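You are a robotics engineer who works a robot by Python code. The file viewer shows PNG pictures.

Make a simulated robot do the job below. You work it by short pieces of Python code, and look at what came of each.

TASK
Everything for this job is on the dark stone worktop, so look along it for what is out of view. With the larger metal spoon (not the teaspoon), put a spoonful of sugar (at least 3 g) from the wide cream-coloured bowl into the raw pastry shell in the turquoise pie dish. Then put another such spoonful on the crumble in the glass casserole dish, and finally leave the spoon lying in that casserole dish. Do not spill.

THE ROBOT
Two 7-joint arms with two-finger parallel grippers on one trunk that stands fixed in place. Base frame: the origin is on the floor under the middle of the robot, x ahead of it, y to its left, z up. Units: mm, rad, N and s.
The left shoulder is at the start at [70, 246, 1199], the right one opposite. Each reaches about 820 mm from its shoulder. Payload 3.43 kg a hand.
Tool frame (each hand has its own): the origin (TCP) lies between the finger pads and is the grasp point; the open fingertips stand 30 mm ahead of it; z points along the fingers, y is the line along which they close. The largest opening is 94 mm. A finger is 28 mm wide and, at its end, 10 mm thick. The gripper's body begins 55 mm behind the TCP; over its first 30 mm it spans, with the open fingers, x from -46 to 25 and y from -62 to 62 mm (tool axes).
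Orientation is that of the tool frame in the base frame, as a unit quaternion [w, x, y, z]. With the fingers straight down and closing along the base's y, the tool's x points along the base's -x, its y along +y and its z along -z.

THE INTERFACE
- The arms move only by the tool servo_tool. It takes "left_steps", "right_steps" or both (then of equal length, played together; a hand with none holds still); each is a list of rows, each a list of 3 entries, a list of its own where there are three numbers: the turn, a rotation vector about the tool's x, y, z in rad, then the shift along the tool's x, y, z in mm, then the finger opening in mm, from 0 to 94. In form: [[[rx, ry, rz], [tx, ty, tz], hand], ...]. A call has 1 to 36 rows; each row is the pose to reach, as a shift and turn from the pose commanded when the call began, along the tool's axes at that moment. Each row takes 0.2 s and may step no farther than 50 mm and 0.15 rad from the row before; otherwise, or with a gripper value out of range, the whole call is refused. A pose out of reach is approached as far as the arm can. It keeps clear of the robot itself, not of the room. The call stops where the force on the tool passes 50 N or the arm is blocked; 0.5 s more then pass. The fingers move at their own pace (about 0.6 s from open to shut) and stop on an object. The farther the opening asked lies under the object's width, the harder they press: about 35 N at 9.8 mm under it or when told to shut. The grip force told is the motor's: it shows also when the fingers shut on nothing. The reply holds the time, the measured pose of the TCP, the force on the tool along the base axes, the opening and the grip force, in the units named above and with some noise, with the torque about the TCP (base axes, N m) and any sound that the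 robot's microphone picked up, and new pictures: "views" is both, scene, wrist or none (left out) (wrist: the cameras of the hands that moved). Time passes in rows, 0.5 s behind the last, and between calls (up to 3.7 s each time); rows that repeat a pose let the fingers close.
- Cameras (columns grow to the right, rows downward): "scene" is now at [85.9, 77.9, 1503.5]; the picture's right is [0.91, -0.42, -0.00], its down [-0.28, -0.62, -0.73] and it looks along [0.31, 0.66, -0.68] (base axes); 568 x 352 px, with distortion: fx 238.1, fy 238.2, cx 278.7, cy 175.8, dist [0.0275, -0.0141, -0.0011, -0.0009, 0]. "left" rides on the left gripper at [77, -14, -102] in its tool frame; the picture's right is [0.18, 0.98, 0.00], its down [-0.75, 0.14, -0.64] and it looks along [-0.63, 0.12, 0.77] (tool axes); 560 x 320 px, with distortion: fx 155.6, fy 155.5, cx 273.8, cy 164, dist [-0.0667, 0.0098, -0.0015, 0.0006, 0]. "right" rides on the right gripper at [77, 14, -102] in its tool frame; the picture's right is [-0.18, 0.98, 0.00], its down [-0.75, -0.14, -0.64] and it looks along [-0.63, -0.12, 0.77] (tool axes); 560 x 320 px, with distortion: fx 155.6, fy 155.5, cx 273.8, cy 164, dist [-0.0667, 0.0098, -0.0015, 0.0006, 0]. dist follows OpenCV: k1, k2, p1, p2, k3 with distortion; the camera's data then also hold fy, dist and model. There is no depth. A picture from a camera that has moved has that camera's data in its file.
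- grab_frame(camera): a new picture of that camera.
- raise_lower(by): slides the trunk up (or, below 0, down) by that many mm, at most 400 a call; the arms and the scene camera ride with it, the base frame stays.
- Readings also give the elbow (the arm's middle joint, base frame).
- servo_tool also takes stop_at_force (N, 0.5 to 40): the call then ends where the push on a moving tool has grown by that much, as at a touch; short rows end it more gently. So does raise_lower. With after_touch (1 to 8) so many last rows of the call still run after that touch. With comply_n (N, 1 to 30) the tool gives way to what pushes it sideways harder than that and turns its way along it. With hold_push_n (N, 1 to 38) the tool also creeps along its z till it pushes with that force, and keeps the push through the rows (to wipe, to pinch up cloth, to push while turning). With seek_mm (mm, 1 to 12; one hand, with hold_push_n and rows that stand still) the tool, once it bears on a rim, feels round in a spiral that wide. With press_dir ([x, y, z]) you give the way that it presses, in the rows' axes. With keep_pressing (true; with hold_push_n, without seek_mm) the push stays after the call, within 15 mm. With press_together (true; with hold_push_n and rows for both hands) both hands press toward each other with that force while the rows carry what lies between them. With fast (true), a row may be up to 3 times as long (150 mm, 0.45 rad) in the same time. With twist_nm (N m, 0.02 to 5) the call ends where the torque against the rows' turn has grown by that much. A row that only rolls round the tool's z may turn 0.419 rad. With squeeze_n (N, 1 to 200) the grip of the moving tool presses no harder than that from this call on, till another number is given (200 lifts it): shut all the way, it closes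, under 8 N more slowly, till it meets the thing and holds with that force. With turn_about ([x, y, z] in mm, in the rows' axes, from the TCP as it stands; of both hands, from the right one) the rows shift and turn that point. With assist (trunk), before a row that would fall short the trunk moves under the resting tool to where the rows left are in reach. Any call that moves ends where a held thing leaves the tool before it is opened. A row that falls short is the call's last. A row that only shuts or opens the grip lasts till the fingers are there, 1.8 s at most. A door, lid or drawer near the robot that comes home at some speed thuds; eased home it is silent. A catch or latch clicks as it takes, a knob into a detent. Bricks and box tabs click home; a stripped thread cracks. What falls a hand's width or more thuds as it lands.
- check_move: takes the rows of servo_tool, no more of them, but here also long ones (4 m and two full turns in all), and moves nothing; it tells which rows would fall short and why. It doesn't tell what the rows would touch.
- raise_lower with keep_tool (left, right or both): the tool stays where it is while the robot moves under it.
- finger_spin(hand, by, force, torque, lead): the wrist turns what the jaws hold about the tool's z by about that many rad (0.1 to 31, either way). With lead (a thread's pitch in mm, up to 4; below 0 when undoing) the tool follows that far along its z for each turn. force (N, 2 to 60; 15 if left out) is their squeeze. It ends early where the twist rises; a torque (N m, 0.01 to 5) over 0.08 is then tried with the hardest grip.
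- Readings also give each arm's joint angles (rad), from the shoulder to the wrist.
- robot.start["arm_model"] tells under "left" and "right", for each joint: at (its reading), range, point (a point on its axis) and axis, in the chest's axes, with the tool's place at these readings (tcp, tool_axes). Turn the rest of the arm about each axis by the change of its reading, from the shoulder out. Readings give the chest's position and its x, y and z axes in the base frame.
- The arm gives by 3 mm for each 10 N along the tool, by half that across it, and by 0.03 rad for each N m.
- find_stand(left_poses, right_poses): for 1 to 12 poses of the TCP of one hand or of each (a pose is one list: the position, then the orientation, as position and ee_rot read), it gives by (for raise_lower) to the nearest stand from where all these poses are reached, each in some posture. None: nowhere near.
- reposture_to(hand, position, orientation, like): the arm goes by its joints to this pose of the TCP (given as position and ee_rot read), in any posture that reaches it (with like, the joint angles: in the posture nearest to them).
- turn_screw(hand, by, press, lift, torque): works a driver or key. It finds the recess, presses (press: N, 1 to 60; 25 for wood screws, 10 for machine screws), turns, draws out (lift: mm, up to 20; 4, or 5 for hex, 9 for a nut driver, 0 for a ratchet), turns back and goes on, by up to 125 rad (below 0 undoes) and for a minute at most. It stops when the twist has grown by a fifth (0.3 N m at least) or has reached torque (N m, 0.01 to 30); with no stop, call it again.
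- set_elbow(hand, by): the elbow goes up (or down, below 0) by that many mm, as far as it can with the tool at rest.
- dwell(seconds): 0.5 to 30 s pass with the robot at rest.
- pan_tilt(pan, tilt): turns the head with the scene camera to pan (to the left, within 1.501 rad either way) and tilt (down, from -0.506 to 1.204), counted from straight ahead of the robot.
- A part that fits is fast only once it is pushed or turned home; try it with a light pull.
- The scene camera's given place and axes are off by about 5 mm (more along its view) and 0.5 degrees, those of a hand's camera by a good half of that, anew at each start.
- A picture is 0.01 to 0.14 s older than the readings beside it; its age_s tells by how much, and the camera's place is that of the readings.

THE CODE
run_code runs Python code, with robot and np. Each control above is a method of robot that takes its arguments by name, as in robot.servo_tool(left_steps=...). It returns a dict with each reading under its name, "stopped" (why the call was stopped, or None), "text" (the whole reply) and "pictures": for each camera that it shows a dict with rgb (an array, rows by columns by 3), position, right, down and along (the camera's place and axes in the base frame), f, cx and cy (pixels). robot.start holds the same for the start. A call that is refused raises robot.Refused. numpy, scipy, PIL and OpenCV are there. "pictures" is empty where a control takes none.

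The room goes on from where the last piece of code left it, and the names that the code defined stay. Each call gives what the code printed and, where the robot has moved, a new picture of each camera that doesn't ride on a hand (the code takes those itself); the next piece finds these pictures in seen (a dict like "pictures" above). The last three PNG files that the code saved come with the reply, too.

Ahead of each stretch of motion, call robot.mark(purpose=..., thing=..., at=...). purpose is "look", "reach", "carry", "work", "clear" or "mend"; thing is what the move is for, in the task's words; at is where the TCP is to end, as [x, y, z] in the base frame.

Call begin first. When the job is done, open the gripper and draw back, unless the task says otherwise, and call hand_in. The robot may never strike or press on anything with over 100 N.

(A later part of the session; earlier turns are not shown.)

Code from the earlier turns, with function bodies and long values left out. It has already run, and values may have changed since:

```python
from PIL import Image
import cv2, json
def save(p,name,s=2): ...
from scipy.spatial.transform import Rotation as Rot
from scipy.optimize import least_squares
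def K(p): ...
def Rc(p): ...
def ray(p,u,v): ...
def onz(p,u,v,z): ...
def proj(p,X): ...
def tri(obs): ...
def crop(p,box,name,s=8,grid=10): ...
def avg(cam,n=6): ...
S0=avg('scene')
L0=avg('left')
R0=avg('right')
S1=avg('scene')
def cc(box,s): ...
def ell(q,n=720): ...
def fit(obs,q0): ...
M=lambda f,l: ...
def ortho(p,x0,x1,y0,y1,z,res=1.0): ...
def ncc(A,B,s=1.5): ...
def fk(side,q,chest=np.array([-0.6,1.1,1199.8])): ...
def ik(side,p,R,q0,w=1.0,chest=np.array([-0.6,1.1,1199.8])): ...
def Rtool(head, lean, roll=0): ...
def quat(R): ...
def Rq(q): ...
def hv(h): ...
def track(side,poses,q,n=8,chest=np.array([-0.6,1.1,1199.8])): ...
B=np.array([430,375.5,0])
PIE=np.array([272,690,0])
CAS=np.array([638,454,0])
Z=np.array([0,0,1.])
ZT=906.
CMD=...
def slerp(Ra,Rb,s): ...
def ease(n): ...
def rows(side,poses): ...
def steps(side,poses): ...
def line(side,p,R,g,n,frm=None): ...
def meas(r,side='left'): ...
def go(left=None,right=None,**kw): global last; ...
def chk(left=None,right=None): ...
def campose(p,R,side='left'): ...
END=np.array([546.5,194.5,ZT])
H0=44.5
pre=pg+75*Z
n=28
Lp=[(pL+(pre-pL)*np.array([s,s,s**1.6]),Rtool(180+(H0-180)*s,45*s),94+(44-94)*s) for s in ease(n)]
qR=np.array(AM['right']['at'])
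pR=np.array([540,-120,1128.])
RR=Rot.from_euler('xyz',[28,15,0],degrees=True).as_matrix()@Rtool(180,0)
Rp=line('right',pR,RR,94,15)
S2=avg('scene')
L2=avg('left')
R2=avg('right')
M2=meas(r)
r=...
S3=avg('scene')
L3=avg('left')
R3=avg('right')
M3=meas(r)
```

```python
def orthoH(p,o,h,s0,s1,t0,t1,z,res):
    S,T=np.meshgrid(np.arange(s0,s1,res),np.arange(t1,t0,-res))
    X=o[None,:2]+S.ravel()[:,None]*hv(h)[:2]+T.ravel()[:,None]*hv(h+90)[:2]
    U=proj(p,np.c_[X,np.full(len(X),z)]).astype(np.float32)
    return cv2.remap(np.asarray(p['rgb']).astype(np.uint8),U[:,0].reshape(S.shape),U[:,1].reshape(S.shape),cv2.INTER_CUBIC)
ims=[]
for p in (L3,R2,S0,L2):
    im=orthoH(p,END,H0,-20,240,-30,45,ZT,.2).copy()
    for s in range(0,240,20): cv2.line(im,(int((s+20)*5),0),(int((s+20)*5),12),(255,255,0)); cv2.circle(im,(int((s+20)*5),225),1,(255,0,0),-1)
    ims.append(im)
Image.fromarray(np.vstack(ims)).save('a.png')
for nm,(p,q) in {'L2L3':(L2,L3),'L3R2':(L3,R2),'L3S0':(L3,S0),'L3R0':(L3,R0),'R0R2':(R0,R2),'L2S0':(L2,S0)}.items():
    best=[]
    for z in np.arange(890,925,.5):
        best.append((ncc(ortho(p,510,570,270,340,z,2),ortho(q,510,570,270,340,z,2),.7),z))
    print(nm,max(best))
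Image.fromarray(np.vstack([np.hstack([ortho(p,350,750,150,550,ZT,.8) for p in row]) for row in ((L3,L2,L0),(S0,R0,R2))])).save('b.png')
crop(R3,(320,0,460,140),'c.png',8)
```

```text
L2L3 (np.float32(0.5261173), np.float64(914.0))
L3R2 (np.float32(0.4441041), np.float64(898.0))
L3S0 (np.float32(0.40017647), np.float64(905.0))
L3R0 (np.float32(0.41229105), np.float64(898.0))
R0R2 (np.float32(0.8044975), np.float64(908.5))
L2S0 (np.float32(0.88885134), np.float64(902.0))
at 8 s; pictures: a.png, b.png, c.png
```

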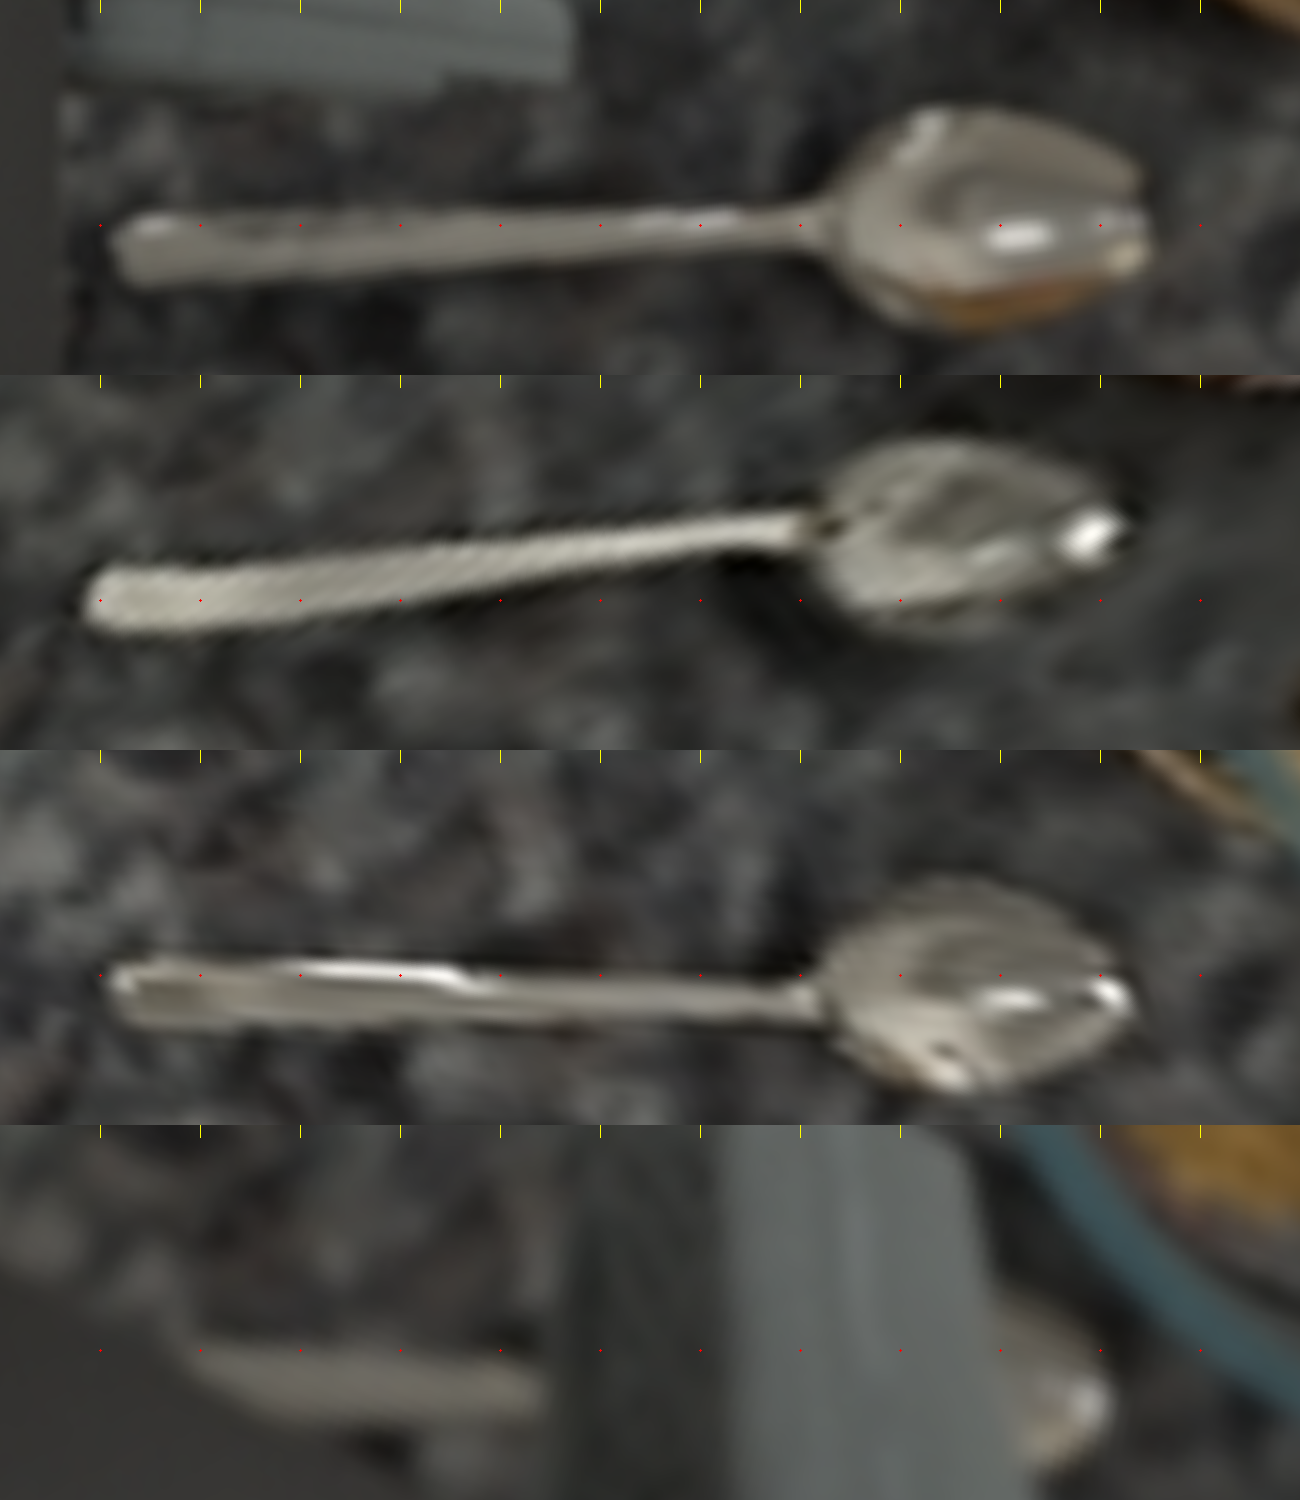

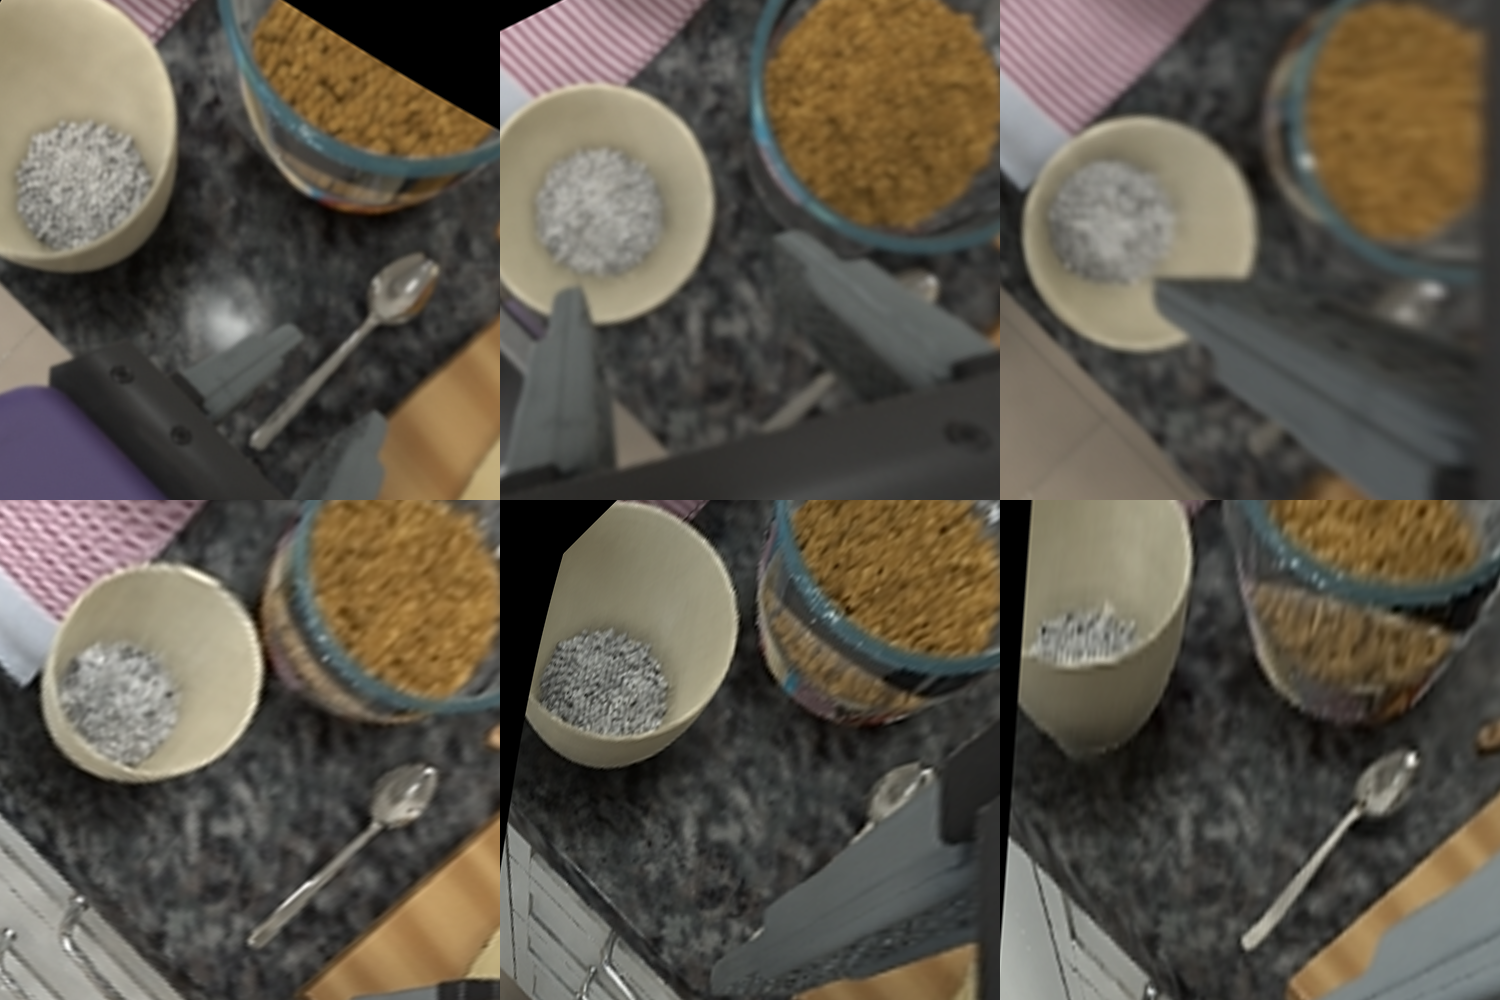

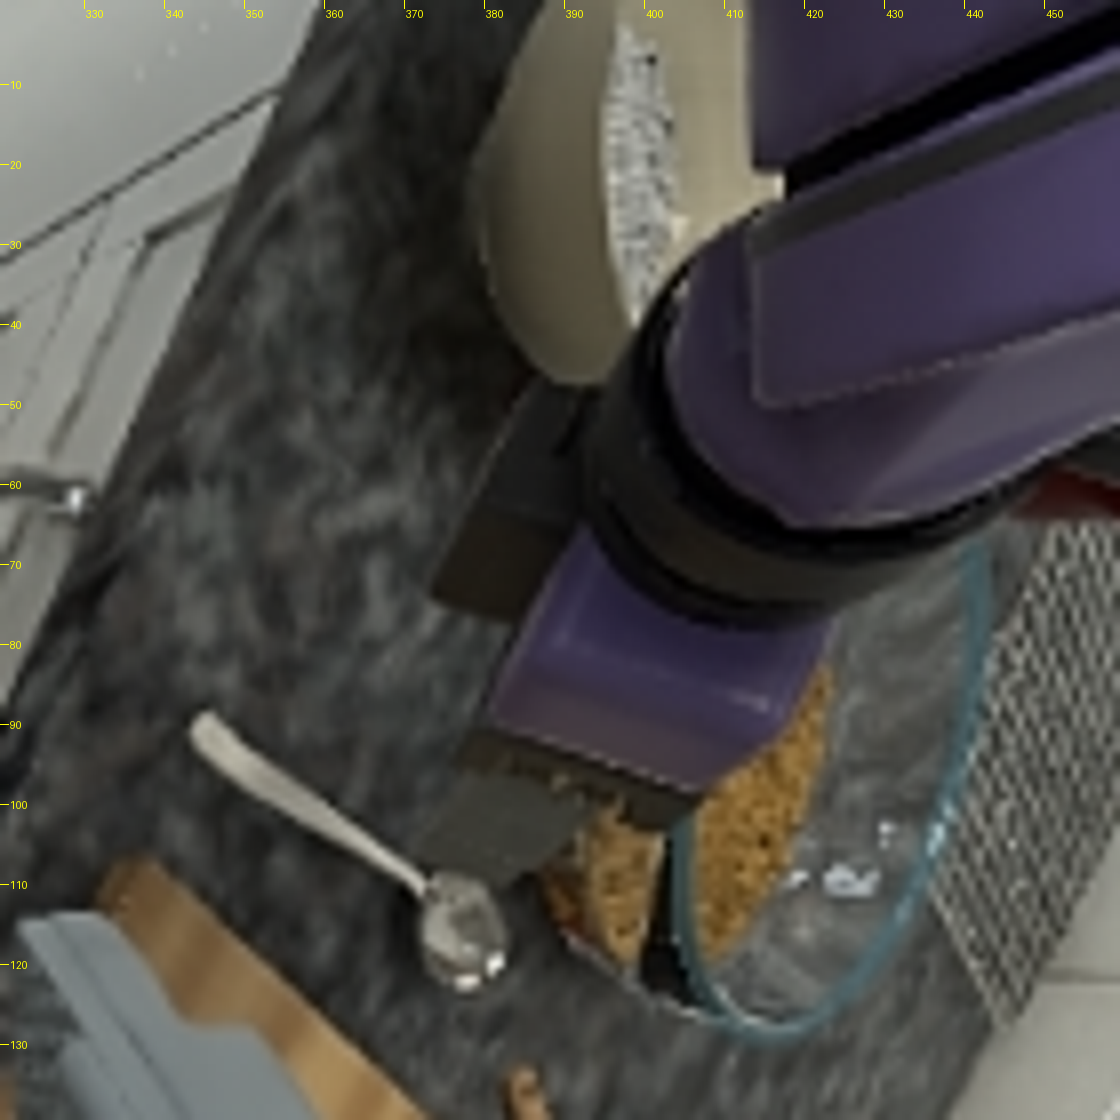

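```python
OFF={'S':np.zeros(6),'L':np.zeros(6),'R':np.zeros(6)}
def cor(p,k,off=None):
    o=(off or OFF)[k];q=dict(p);R=Rc(p);U,_,Vt=np.linalg.svd(R);R=U@Vt
    q['position']=np.array(p['position'])+R@o[:3];R=R@Rot.from_rotvec(np.radians(o[3:])).as_matrix()
    q['right'],q['down'],q['along']=R.T;return q
VIEWS={'S0':S0,'S1':S1,'S2':S2,'L0':L0,'L2':L2,'L3':L3,'R0':R0,'R2':R2}
def getmatches(VIEWS,box=(150,1100,-50,800),res=1.5,hw=16,sr=7,thr=.8):
    x0,x1,y0,y1=box;O={};OK={}
    xs=np.arange(x0,x1,res);ys=np.arange(y1,y0,-res);X,Y=np.meshgrid(xs,ys);nn=(X+Y)*.7071
    for k,p in VIEWS.items():
        p=cor(p,k[0]);im=ortho(p,x0,x1,y0,y1,ZT,res).astype(np.float32)
        c=(np.dstack([X,Y,np.full(X.shape,ZT)])-p['position'])@Rc(p);front=(c[...,2]>0)&(np.hypot(c[...,0],c[...,1])<2.4*c[...,2])
        g=im.mean(2);ok=(g>8)&(g<135)&((im.max(2)-im.min(2))<22)&(nn>478)&(nn<1180)&front
        O[k]=cv2.GaussianBlur(g,(0,0),1.2)-cv2.GaussianBlur(g,(0,0),7);OK[k]=ok
    ms=[];ks=list(VIEWS)
    for i in range(hw+sr,X.shape[0]-hw-sr,16):
        for j in range(hw+sr,X.shape[1]-hw-sr,16):
            good=[k for k in ks if OK[k][i-hw-2:i+hw+3,j-hw-2:j+hw+3].mean()>.995 and O[k][i-hw:i+hw+1,j-hw:j+hw+1].std()>2]
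            for a_ in range(len(good)):
                for b_ in range(a_+1,len(good)):
                    ka,kb=good[a_],good[b_]
                    if np.linalg.norm(VIEWS[ka]['position']-VIEWS[kb]['position'])<5: continue
                    m=cv2.matchTemplate(O[kb][i-hw-sr:i+hw+sr+1,j-hw-sr:j+hw+sr+1],O[ka][i-hw:i+hw+1,j-hw:j+hw+1],cv2.TM_CCOEFF_NORMED)
                    v,u=np.unravel_index(m.argmax(),m.shape)
                    if m.max()<thr or min(u,v)==0 or max(u,v)==2*sr: continue
                    du=.5*(m[v,u-1]-m[v,u+1])/(m[v,u-1]-2*m[v,u]+m[v,u+1]);dv=.5*(m[v-1,u]-m[v+1,u])/(m[v-1,u]-2*m[v,u]+m[v+1,u])
                    Pa=np.array([X[i,j],Y[i,j],ZT]);Pb=Pa+res*np.array([u+du-sr,-(v+dv-sr),0])
                    ms.append((ka,kb,proj(cor(VIEWS[ka],ka[0]),Pa)[0],proj(cor(VIEWS[kb],kb[0]),Pb)[0]))
    return ms
def und(p,U):
    x=cv2.undistortPointsIter(np.array(U,float).reshape(-1,1,2),K(p),np.array(p['dist'],float),None,None,(3,100,1e-9))[:,0];return np.c_[x,np.ones(len(x))]
def BA(VIEWS,ms,zprior=None):
    from collections import defaultdict
    G=defaultdict(list)
    for ka,kb,ua,ub in ms:G[ka,kb].append((ua,ub))
    print({k:len(v) for k,v in G.items()})
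    G={k:(und(VIEWS[k[0]],[x[0] for x in v]),und(VIEWS[k[1]],[x[1] for x in v])) for k,v in G.items()}
    ks=list(VIEWS);sig=np.r_[[4,4,6,.4,.4,.4],[2,2,3,.25,.25,.25]*2,[.3,.3,.3,.04,.04,.04]*len(ks)]
    def cams(x):
        off={'S':x[1:7],'L':x[7:13],'R':x[13:19]}
        return off,{k:cor(cor(VIEWS[k],k[0],off),'v',{'v':x[19+6*i:25+6*i]}) for i,k in enumerate(ks)}
    def res(x):
        off,C=cams(x);out=[x[1:]/sig]
        if zprior: out.append([(x[0]-zprior[0])/zprior[1]])
        for (ka,kb),(a_,b_) in G.items():
            PP=[]
            for k,d in((ka,a_),(kb,b_)):
                d=d@Rc(C[k]).T;o=C[k]['position'];PP.append(o[:2]+d[:,:2]*((x[0]-o[2])/d[:,2])[:,None])
            out.append(((PP[0]-PP[1])/1.0).ravel())
        return np.concatenate(out)
    s=least_squares(res,np.r_[ZT,np.zeros(len(sig))],loss='soft_l1')
    cov=np.linalg.inv(s.jac.T@s.jac);off,C=cams(s.x)
    print('z',s.x[0],'+-',cov[0,0]**.5,off,'sdL',np.sqrt(np.diag(cov))[7:13],'med res',np.median(np.abs(s.fun[len(sig):])))
    return s.x[0],off,C
ms=getmatches(VIEWS)
ZT,OFF,C=BA(VIEWS,ms)
```

```text
{('S0', 'L2'): 35, ('S1', 'L2'): 68, ('S0', 'S1'): 80, ('R0', 'R2'): 38, ('S2', 'L2'): 28, ('S0', 'S2'): 37, ('L0', 'L2'): 3, ('L3', 'R2'): 8, ('L3', 'R0'): 6, ('S0', 'R0'): 23, ('S0', 'R2'): 17, ('S1', 'R0'): 21, ('S1', 'R2'): 18, ('L2', 'R0'): 16, ('L2', 'R2'): 12, ('S0', 'L3'): 7, ('S1', 'L3'): 5, ('S2', 'L3'): 5, ('S2', 'R0'): 20, ('S2', 'R2'): 17, ('S0', 'L0'): 2, ('S1', 'L0'): 2, ('S2', 'L0'): 2, ('L0', 'R0'): 2, ('L0', 'R2'): 1, ('L2', 'L3'): 4}
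z 912.5188828258339 +- 1.0755758222190426 {'S': array([ 3.97, -2.56,  0.42, -0.07, -0.14, -0.17]), 'L': array([-0.15,  1.  ,  0.83, -0.12, -0.19, -0.31]), 'R': array([ 2.52,  3.64,  2.11, -0.2 ,  0.75, -0.15])} sdL [0.67 0.64 1.02 0.08 0.08 0.09] med res 0.13025290938571743
at 8 s; pictures: none, as the robot has not moved
```

```python
ms=getmatches(VIEWS,thr=.75,hw=13)
ZT,OFF,C=BA(VIEWS,ms)
ims=[]
for k in ('L3','R2','S0','L2'):
    im=orthoH(C[k],END,H0,-20,240,-30,45,ZT,.2).copy()
    for s in range(0,240,20): cv2.line(im,(int((s+20)*5),0),(int((s+20)*5),12),(255,255,0)); cv2.circle(im,(int((s+20)*5),225),1,(255,0,0),-1)
    ims.append(im)
Image.fromarray(np.vstack(ims)).save('a.png')
crop(L3,(190,40,350,210),'b.png',7)
crop(S3,(370,130,510,240),'c.png',8)
```

```text
{('S0', 'S1'): 121, ('S0', 'S2'): 61, ('S0', 'L2'): 121, ('S1', 'L2'): 112, ('S1', 'R0'): 67, ('R0', 'R2'): 66, ('S0', 'R0'): 67, ('S0', 'R2'): 73, ('S1', 'R2'): 76, ('L2', 'R0'): 60, ('L2', 'R2'): 69, ('S2', 'L2'): 48, ('S2', 'R0'): 33, ('S2', 'R2'): 34, ('S0', 'L0'): 6, ('S1', 'L0'): 5, ('S2', 'L0'): 5, ('L0', 'L2'): 5, ('L3', 'R2'): 18, ('L3', 'R0'): 14, ('S0', 'L3'): 18, ('S1', 'L3'): 9, ('S2', 'L3'): 15, ('L0', 'L3'): 3, ('L0', 'R0'): 5, ('L0', 'R2'): 4, ('L2', 'L3'): 12}
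z 913.1642728156172 +- 0.9316517838825686 {'S': array([ 3.98, -2.92,  0.51, -0.07, -0.14, -0.16]), 'L': array([-0.19,  1.36,  0.7 , -0.07, -0.18, -0.33]), 'R': array([ 3.32,  2.86,  1.7 , -0.3 ,  0.72, -0.15])} sdL [0.53 0.52 0.92 0.05 0.05 0.07] med res 0.22237705706180577
at 8 s; pictures: a.png, b.png, c.png
```

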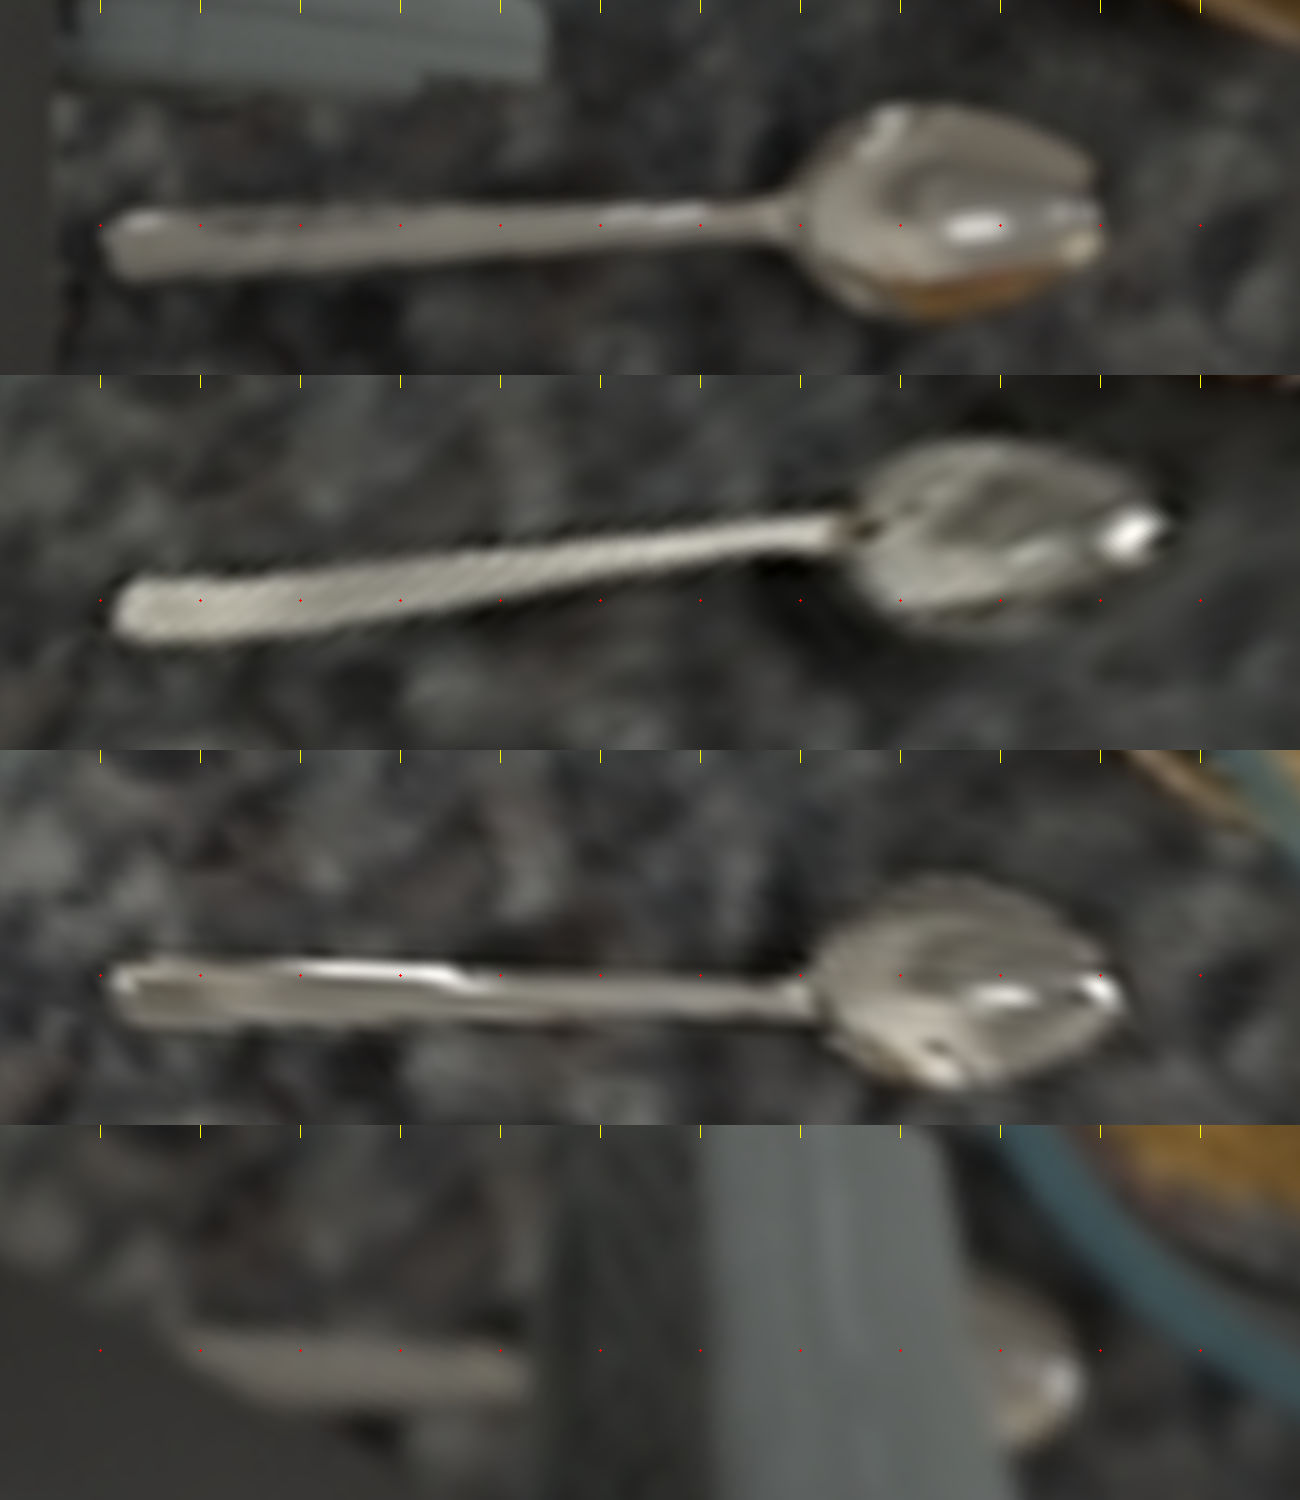

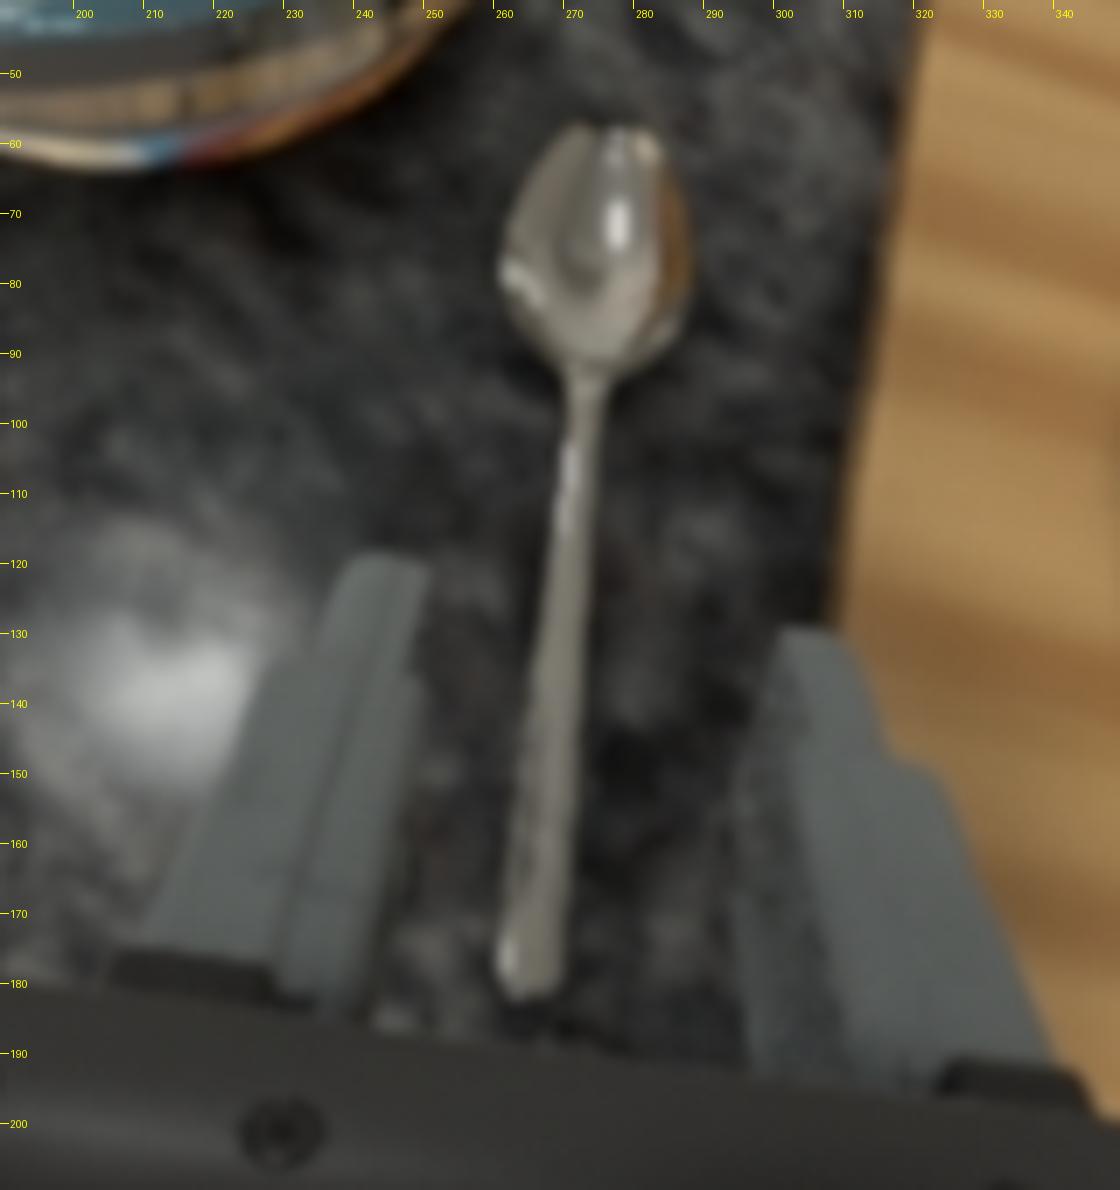

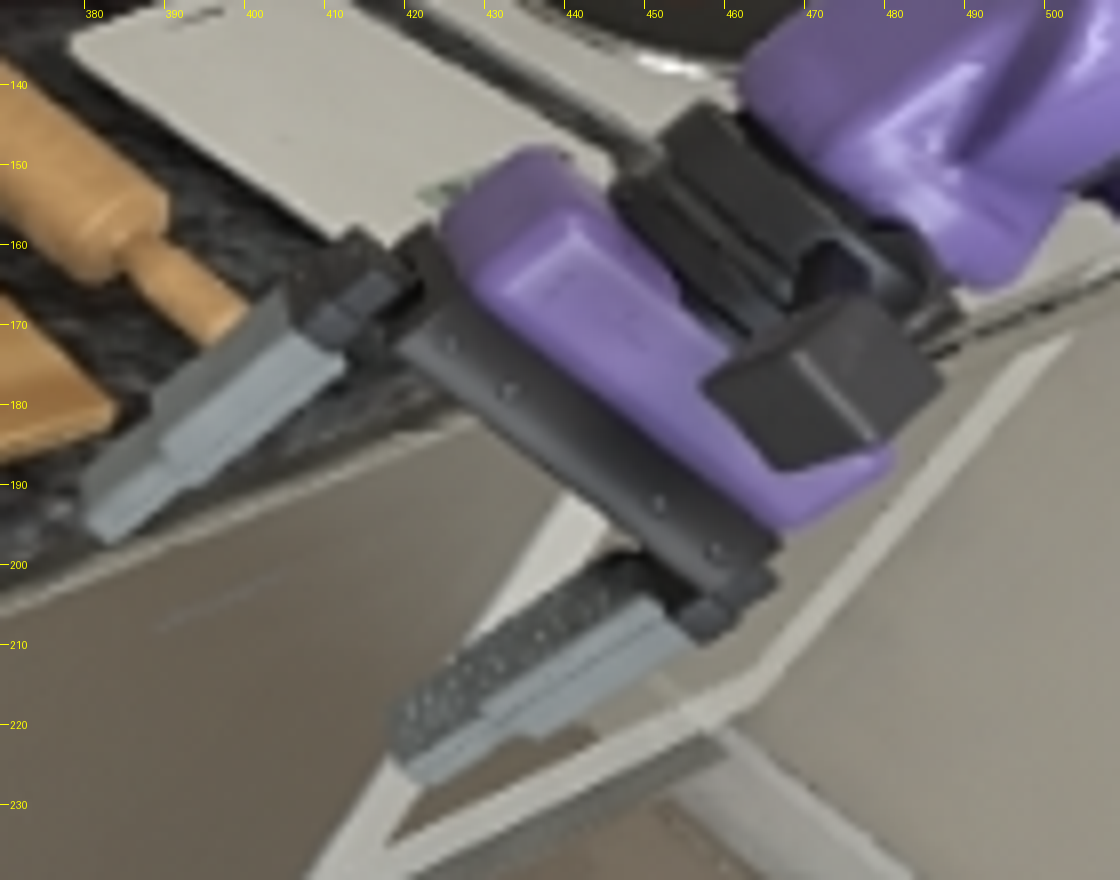

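```python
g_=cc((190,40),7)
def totool(p,M):
    q=dict(p);q['position']=M[1].T@(p['position']-M[0])
    for k in('right','down','along'):q[k]=M[1].T@p[k]
    return q
LT=totool(cor(L3,'L'),M3);print(LT['position'])
LT0=totool(cor(L0,'L'),(np.array([368.7,441.8,1186.2]),Rq([0,0,1,-.001])));print(LT0['position'])
def sh(p,dy):
    q=dict(p);q['position']=p['position']+[0,dy,0];return q
print('corner',tri([(sh(LT,22.5),*g_(430,570)),(sh(LT,-22.5),*g_(783,628)),(sh(LT,47),668/3-.5,348/3-.5),(sh(LT,-47),982/3-.5,403/3-.5)]))
H1=47.2;END1=END+(-4.4)*hv(H0+90);END1[2]=ZT
AL=42
Rg=Rtool(H1,AL);corner=np.array([-10,0,30.])
pg=END1+68*hv(H1)-Rg@corner
print(pg)
p0,R0_=CMD['left'];pe=pg+10*Z
Lp=[(p0+(pe-p0)*np.array([min(1,s*1.15),min(1,s*1.15),s]),slerp(R0_,Rg,s),44-10*s) for s in ease(9)]
robot.mark(purpose='reach',thing='larger metal spoon',at=pg.tolist())
r=go(Lp)
S4=avg('scene');L4=avg('left');R4=avg('right');M4=meas(r)
save(L4,'a.png',3);crop(R4,(320,20,440,140),'c.png',8)
im=orthoH(cor(L4,'L'),END1,H1,-20,240,-40,40,ZT+10,.2).copy()
for s in range(0,240,20): cv2.circle(im,(int((s+20)*5),200),2,(255,0,0),-1)
Image.fromarray(im).save('b.png')
```

```text
[  76.61  -13.82 -102.32]
[  74.7   -14.92 -101.71]
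corner (array([17.32, -0.98, 23.91]), [array([-0. , -0.5]), array([-0.1,  0.2]), array([0.1, 0. ]), array([0. , 0.3])])
[587.2  231.98 942.15]
left pos [586.6 230.9 952.8] err [-0.6  -1.08  0.65] rot err deg [ 0.16 -0.14 -0.06] F [0.7, -0.1, 0.2] T [0.0, -0.02, 0.0] w 35.2 0.1 
 q [2.281, -0.188, 0.161, 1.71, -1.185, -0.749, -0.682] elbow [303.8, 187.5, 1359.6]
t 10.5 stopped None chest [-0.6, 0.7, 1199.4] ["left joints allow a turn about the tool's z of: [2.443, -0.873]"]
at 10 s; pictures: scene, a.png, c.png, b.png
```

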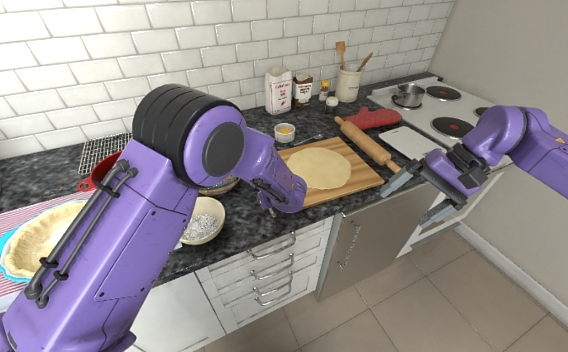

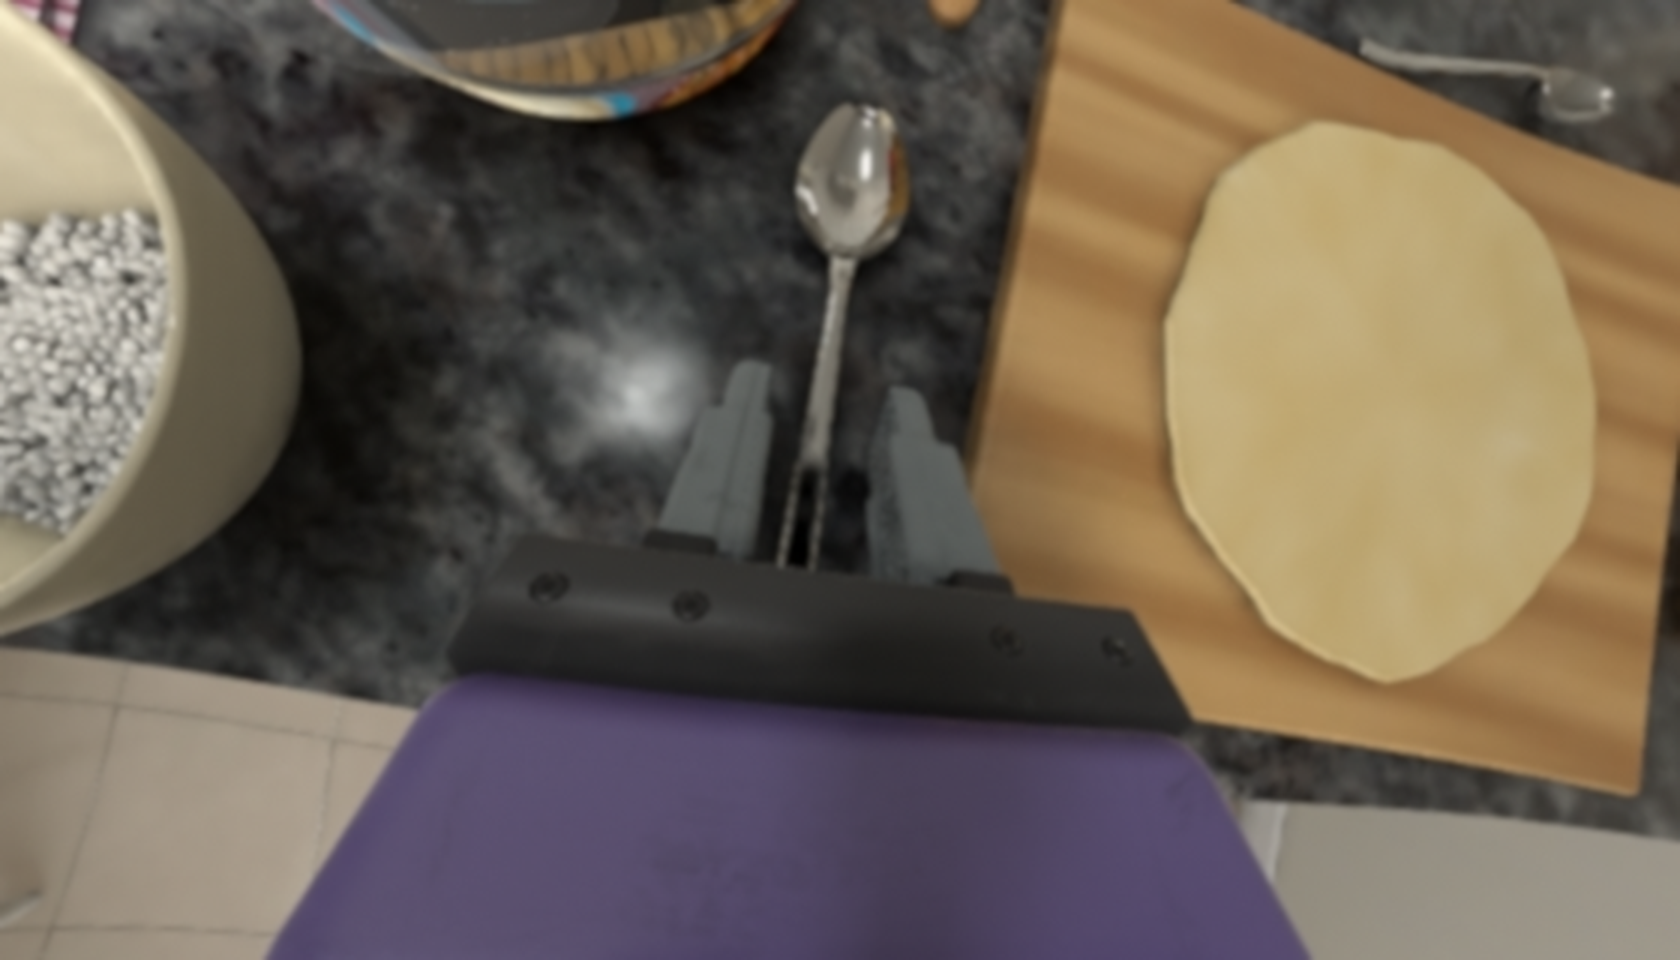

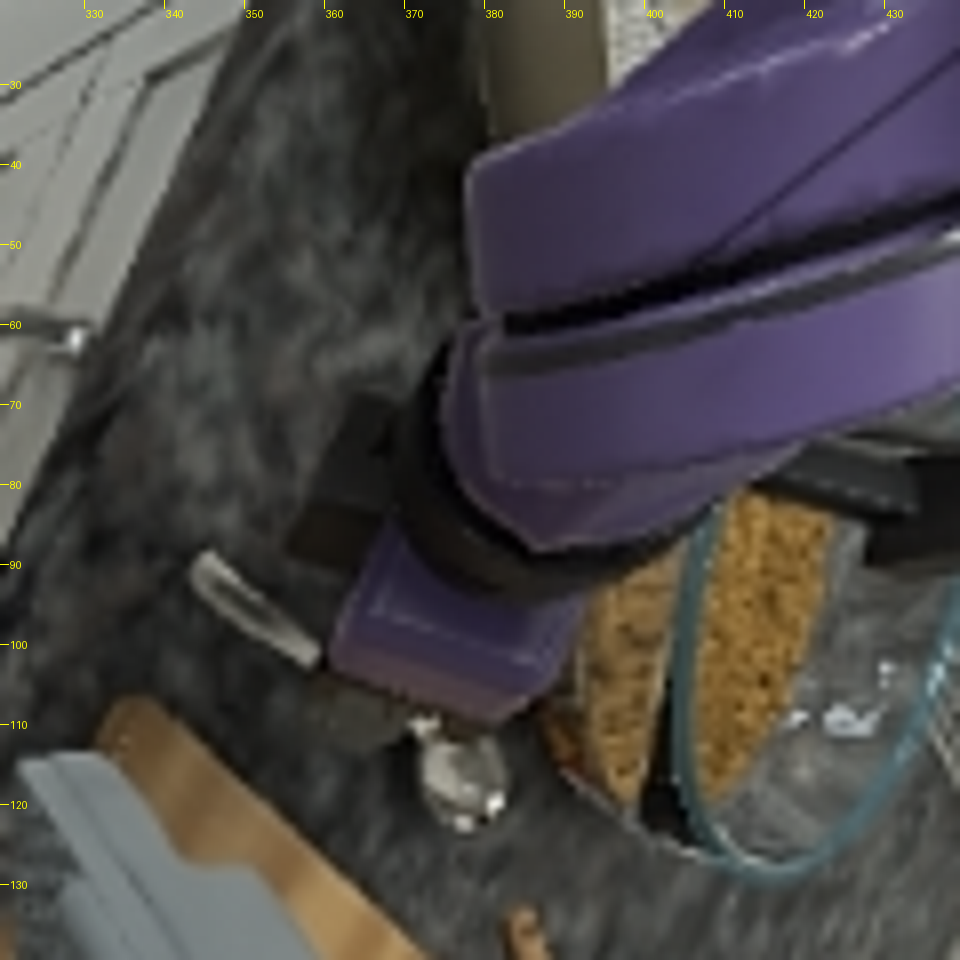

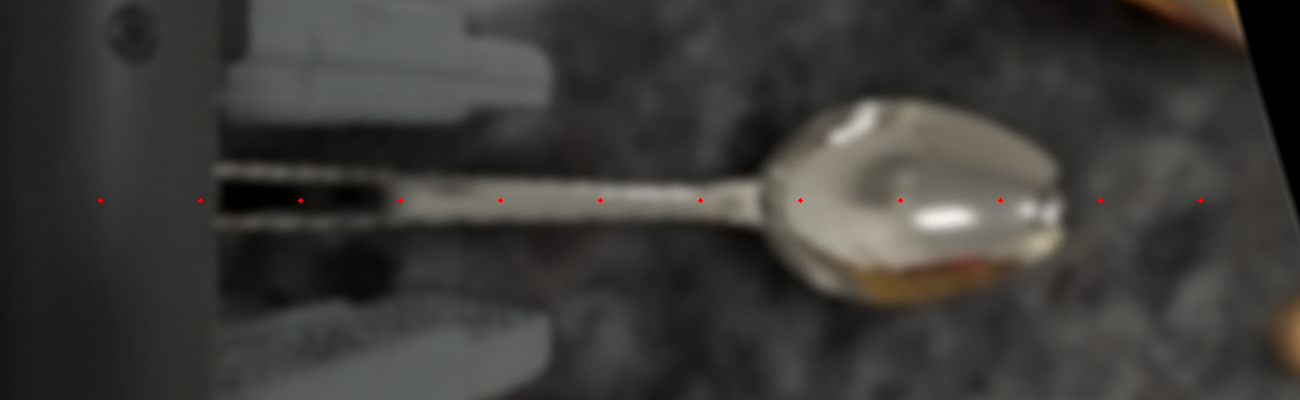

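```python
crop(R2,(160,100,390,210),'a.png',7)
crop(L4,(200,100,350,210),'b.png',9)
VIEWS['L4']=L4
ms=getmatches(VIEWS,thr=.75,hw=13)
ZT,OFF,C=BA(VIEWS,ms)
print(totool(cor(L4,'L'),M4)['position'],totool(cor(L2,'L'),M2)['position'])
crop(L2,(195,20,450,175),'c.png',6)
```

```text
{('S0', 'S1'): 121, ('S0', 'S2'): 61, ('S0', 'L2'): 121, ('S1', 'L2'): 110, ('S1', 'R0'): 67, ('L2', 'R0'): 61, ('R0', 'R2'): 66, ('S0', 'R0'): 67, ('S0', 'R2'): 74, ('S1', 'R2'): 77, ('L2', 'R2'): 70, ('S2', 'L2'): 48, ('S2', 'R0'): 32, ('S2', 'R2'): 34, ('S0', 'L0'): 5, ('S1', 'L0'): 5, ('S2', 'L0'): 5, ('L0', 'L2'): 5, ('L3', 'R2'): 18, ('L3', 'L4'): 16, ('R2', 'L4'): 20, ('L3', 'R0'): 14, ('R0', 'L4'): 15, ('S0', 'L3'): 18, ('S1', 'L3'): 9, ('S1', 'L4'): 10, ('S2', 'L3'): 15, ('S2', 'L4'): 10, ('S0', 'L4'): 8, ('L0', 'L3'): 3, ('L0', 'R0'): 4, ('L0', 'R2'): 5, ('L2', 'L3'): 12, ('L2', 'L4'): 2}
z 913.1832588274863 +- 0.9057418096052212 {'S': array([ 4.06, -3.02,  0.38, -0.08, -0.14, -0.16]), 'L': array([-0.06,  1.49,  0.59, -0.07, -0.19, -0.32]), 'R': array([ 3.25,  3.03,  1.58, -0.3 ,  0.71, -0.16])} sdL [0.45 0.49 0.9  0.05 0.05 0.07] med res 0.2241049738220795
[  76.01  -13.79 -102.46] [  73.02  -13.33 -102.46]
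at 10 s; pictures: a.png, b.png, c.png
```

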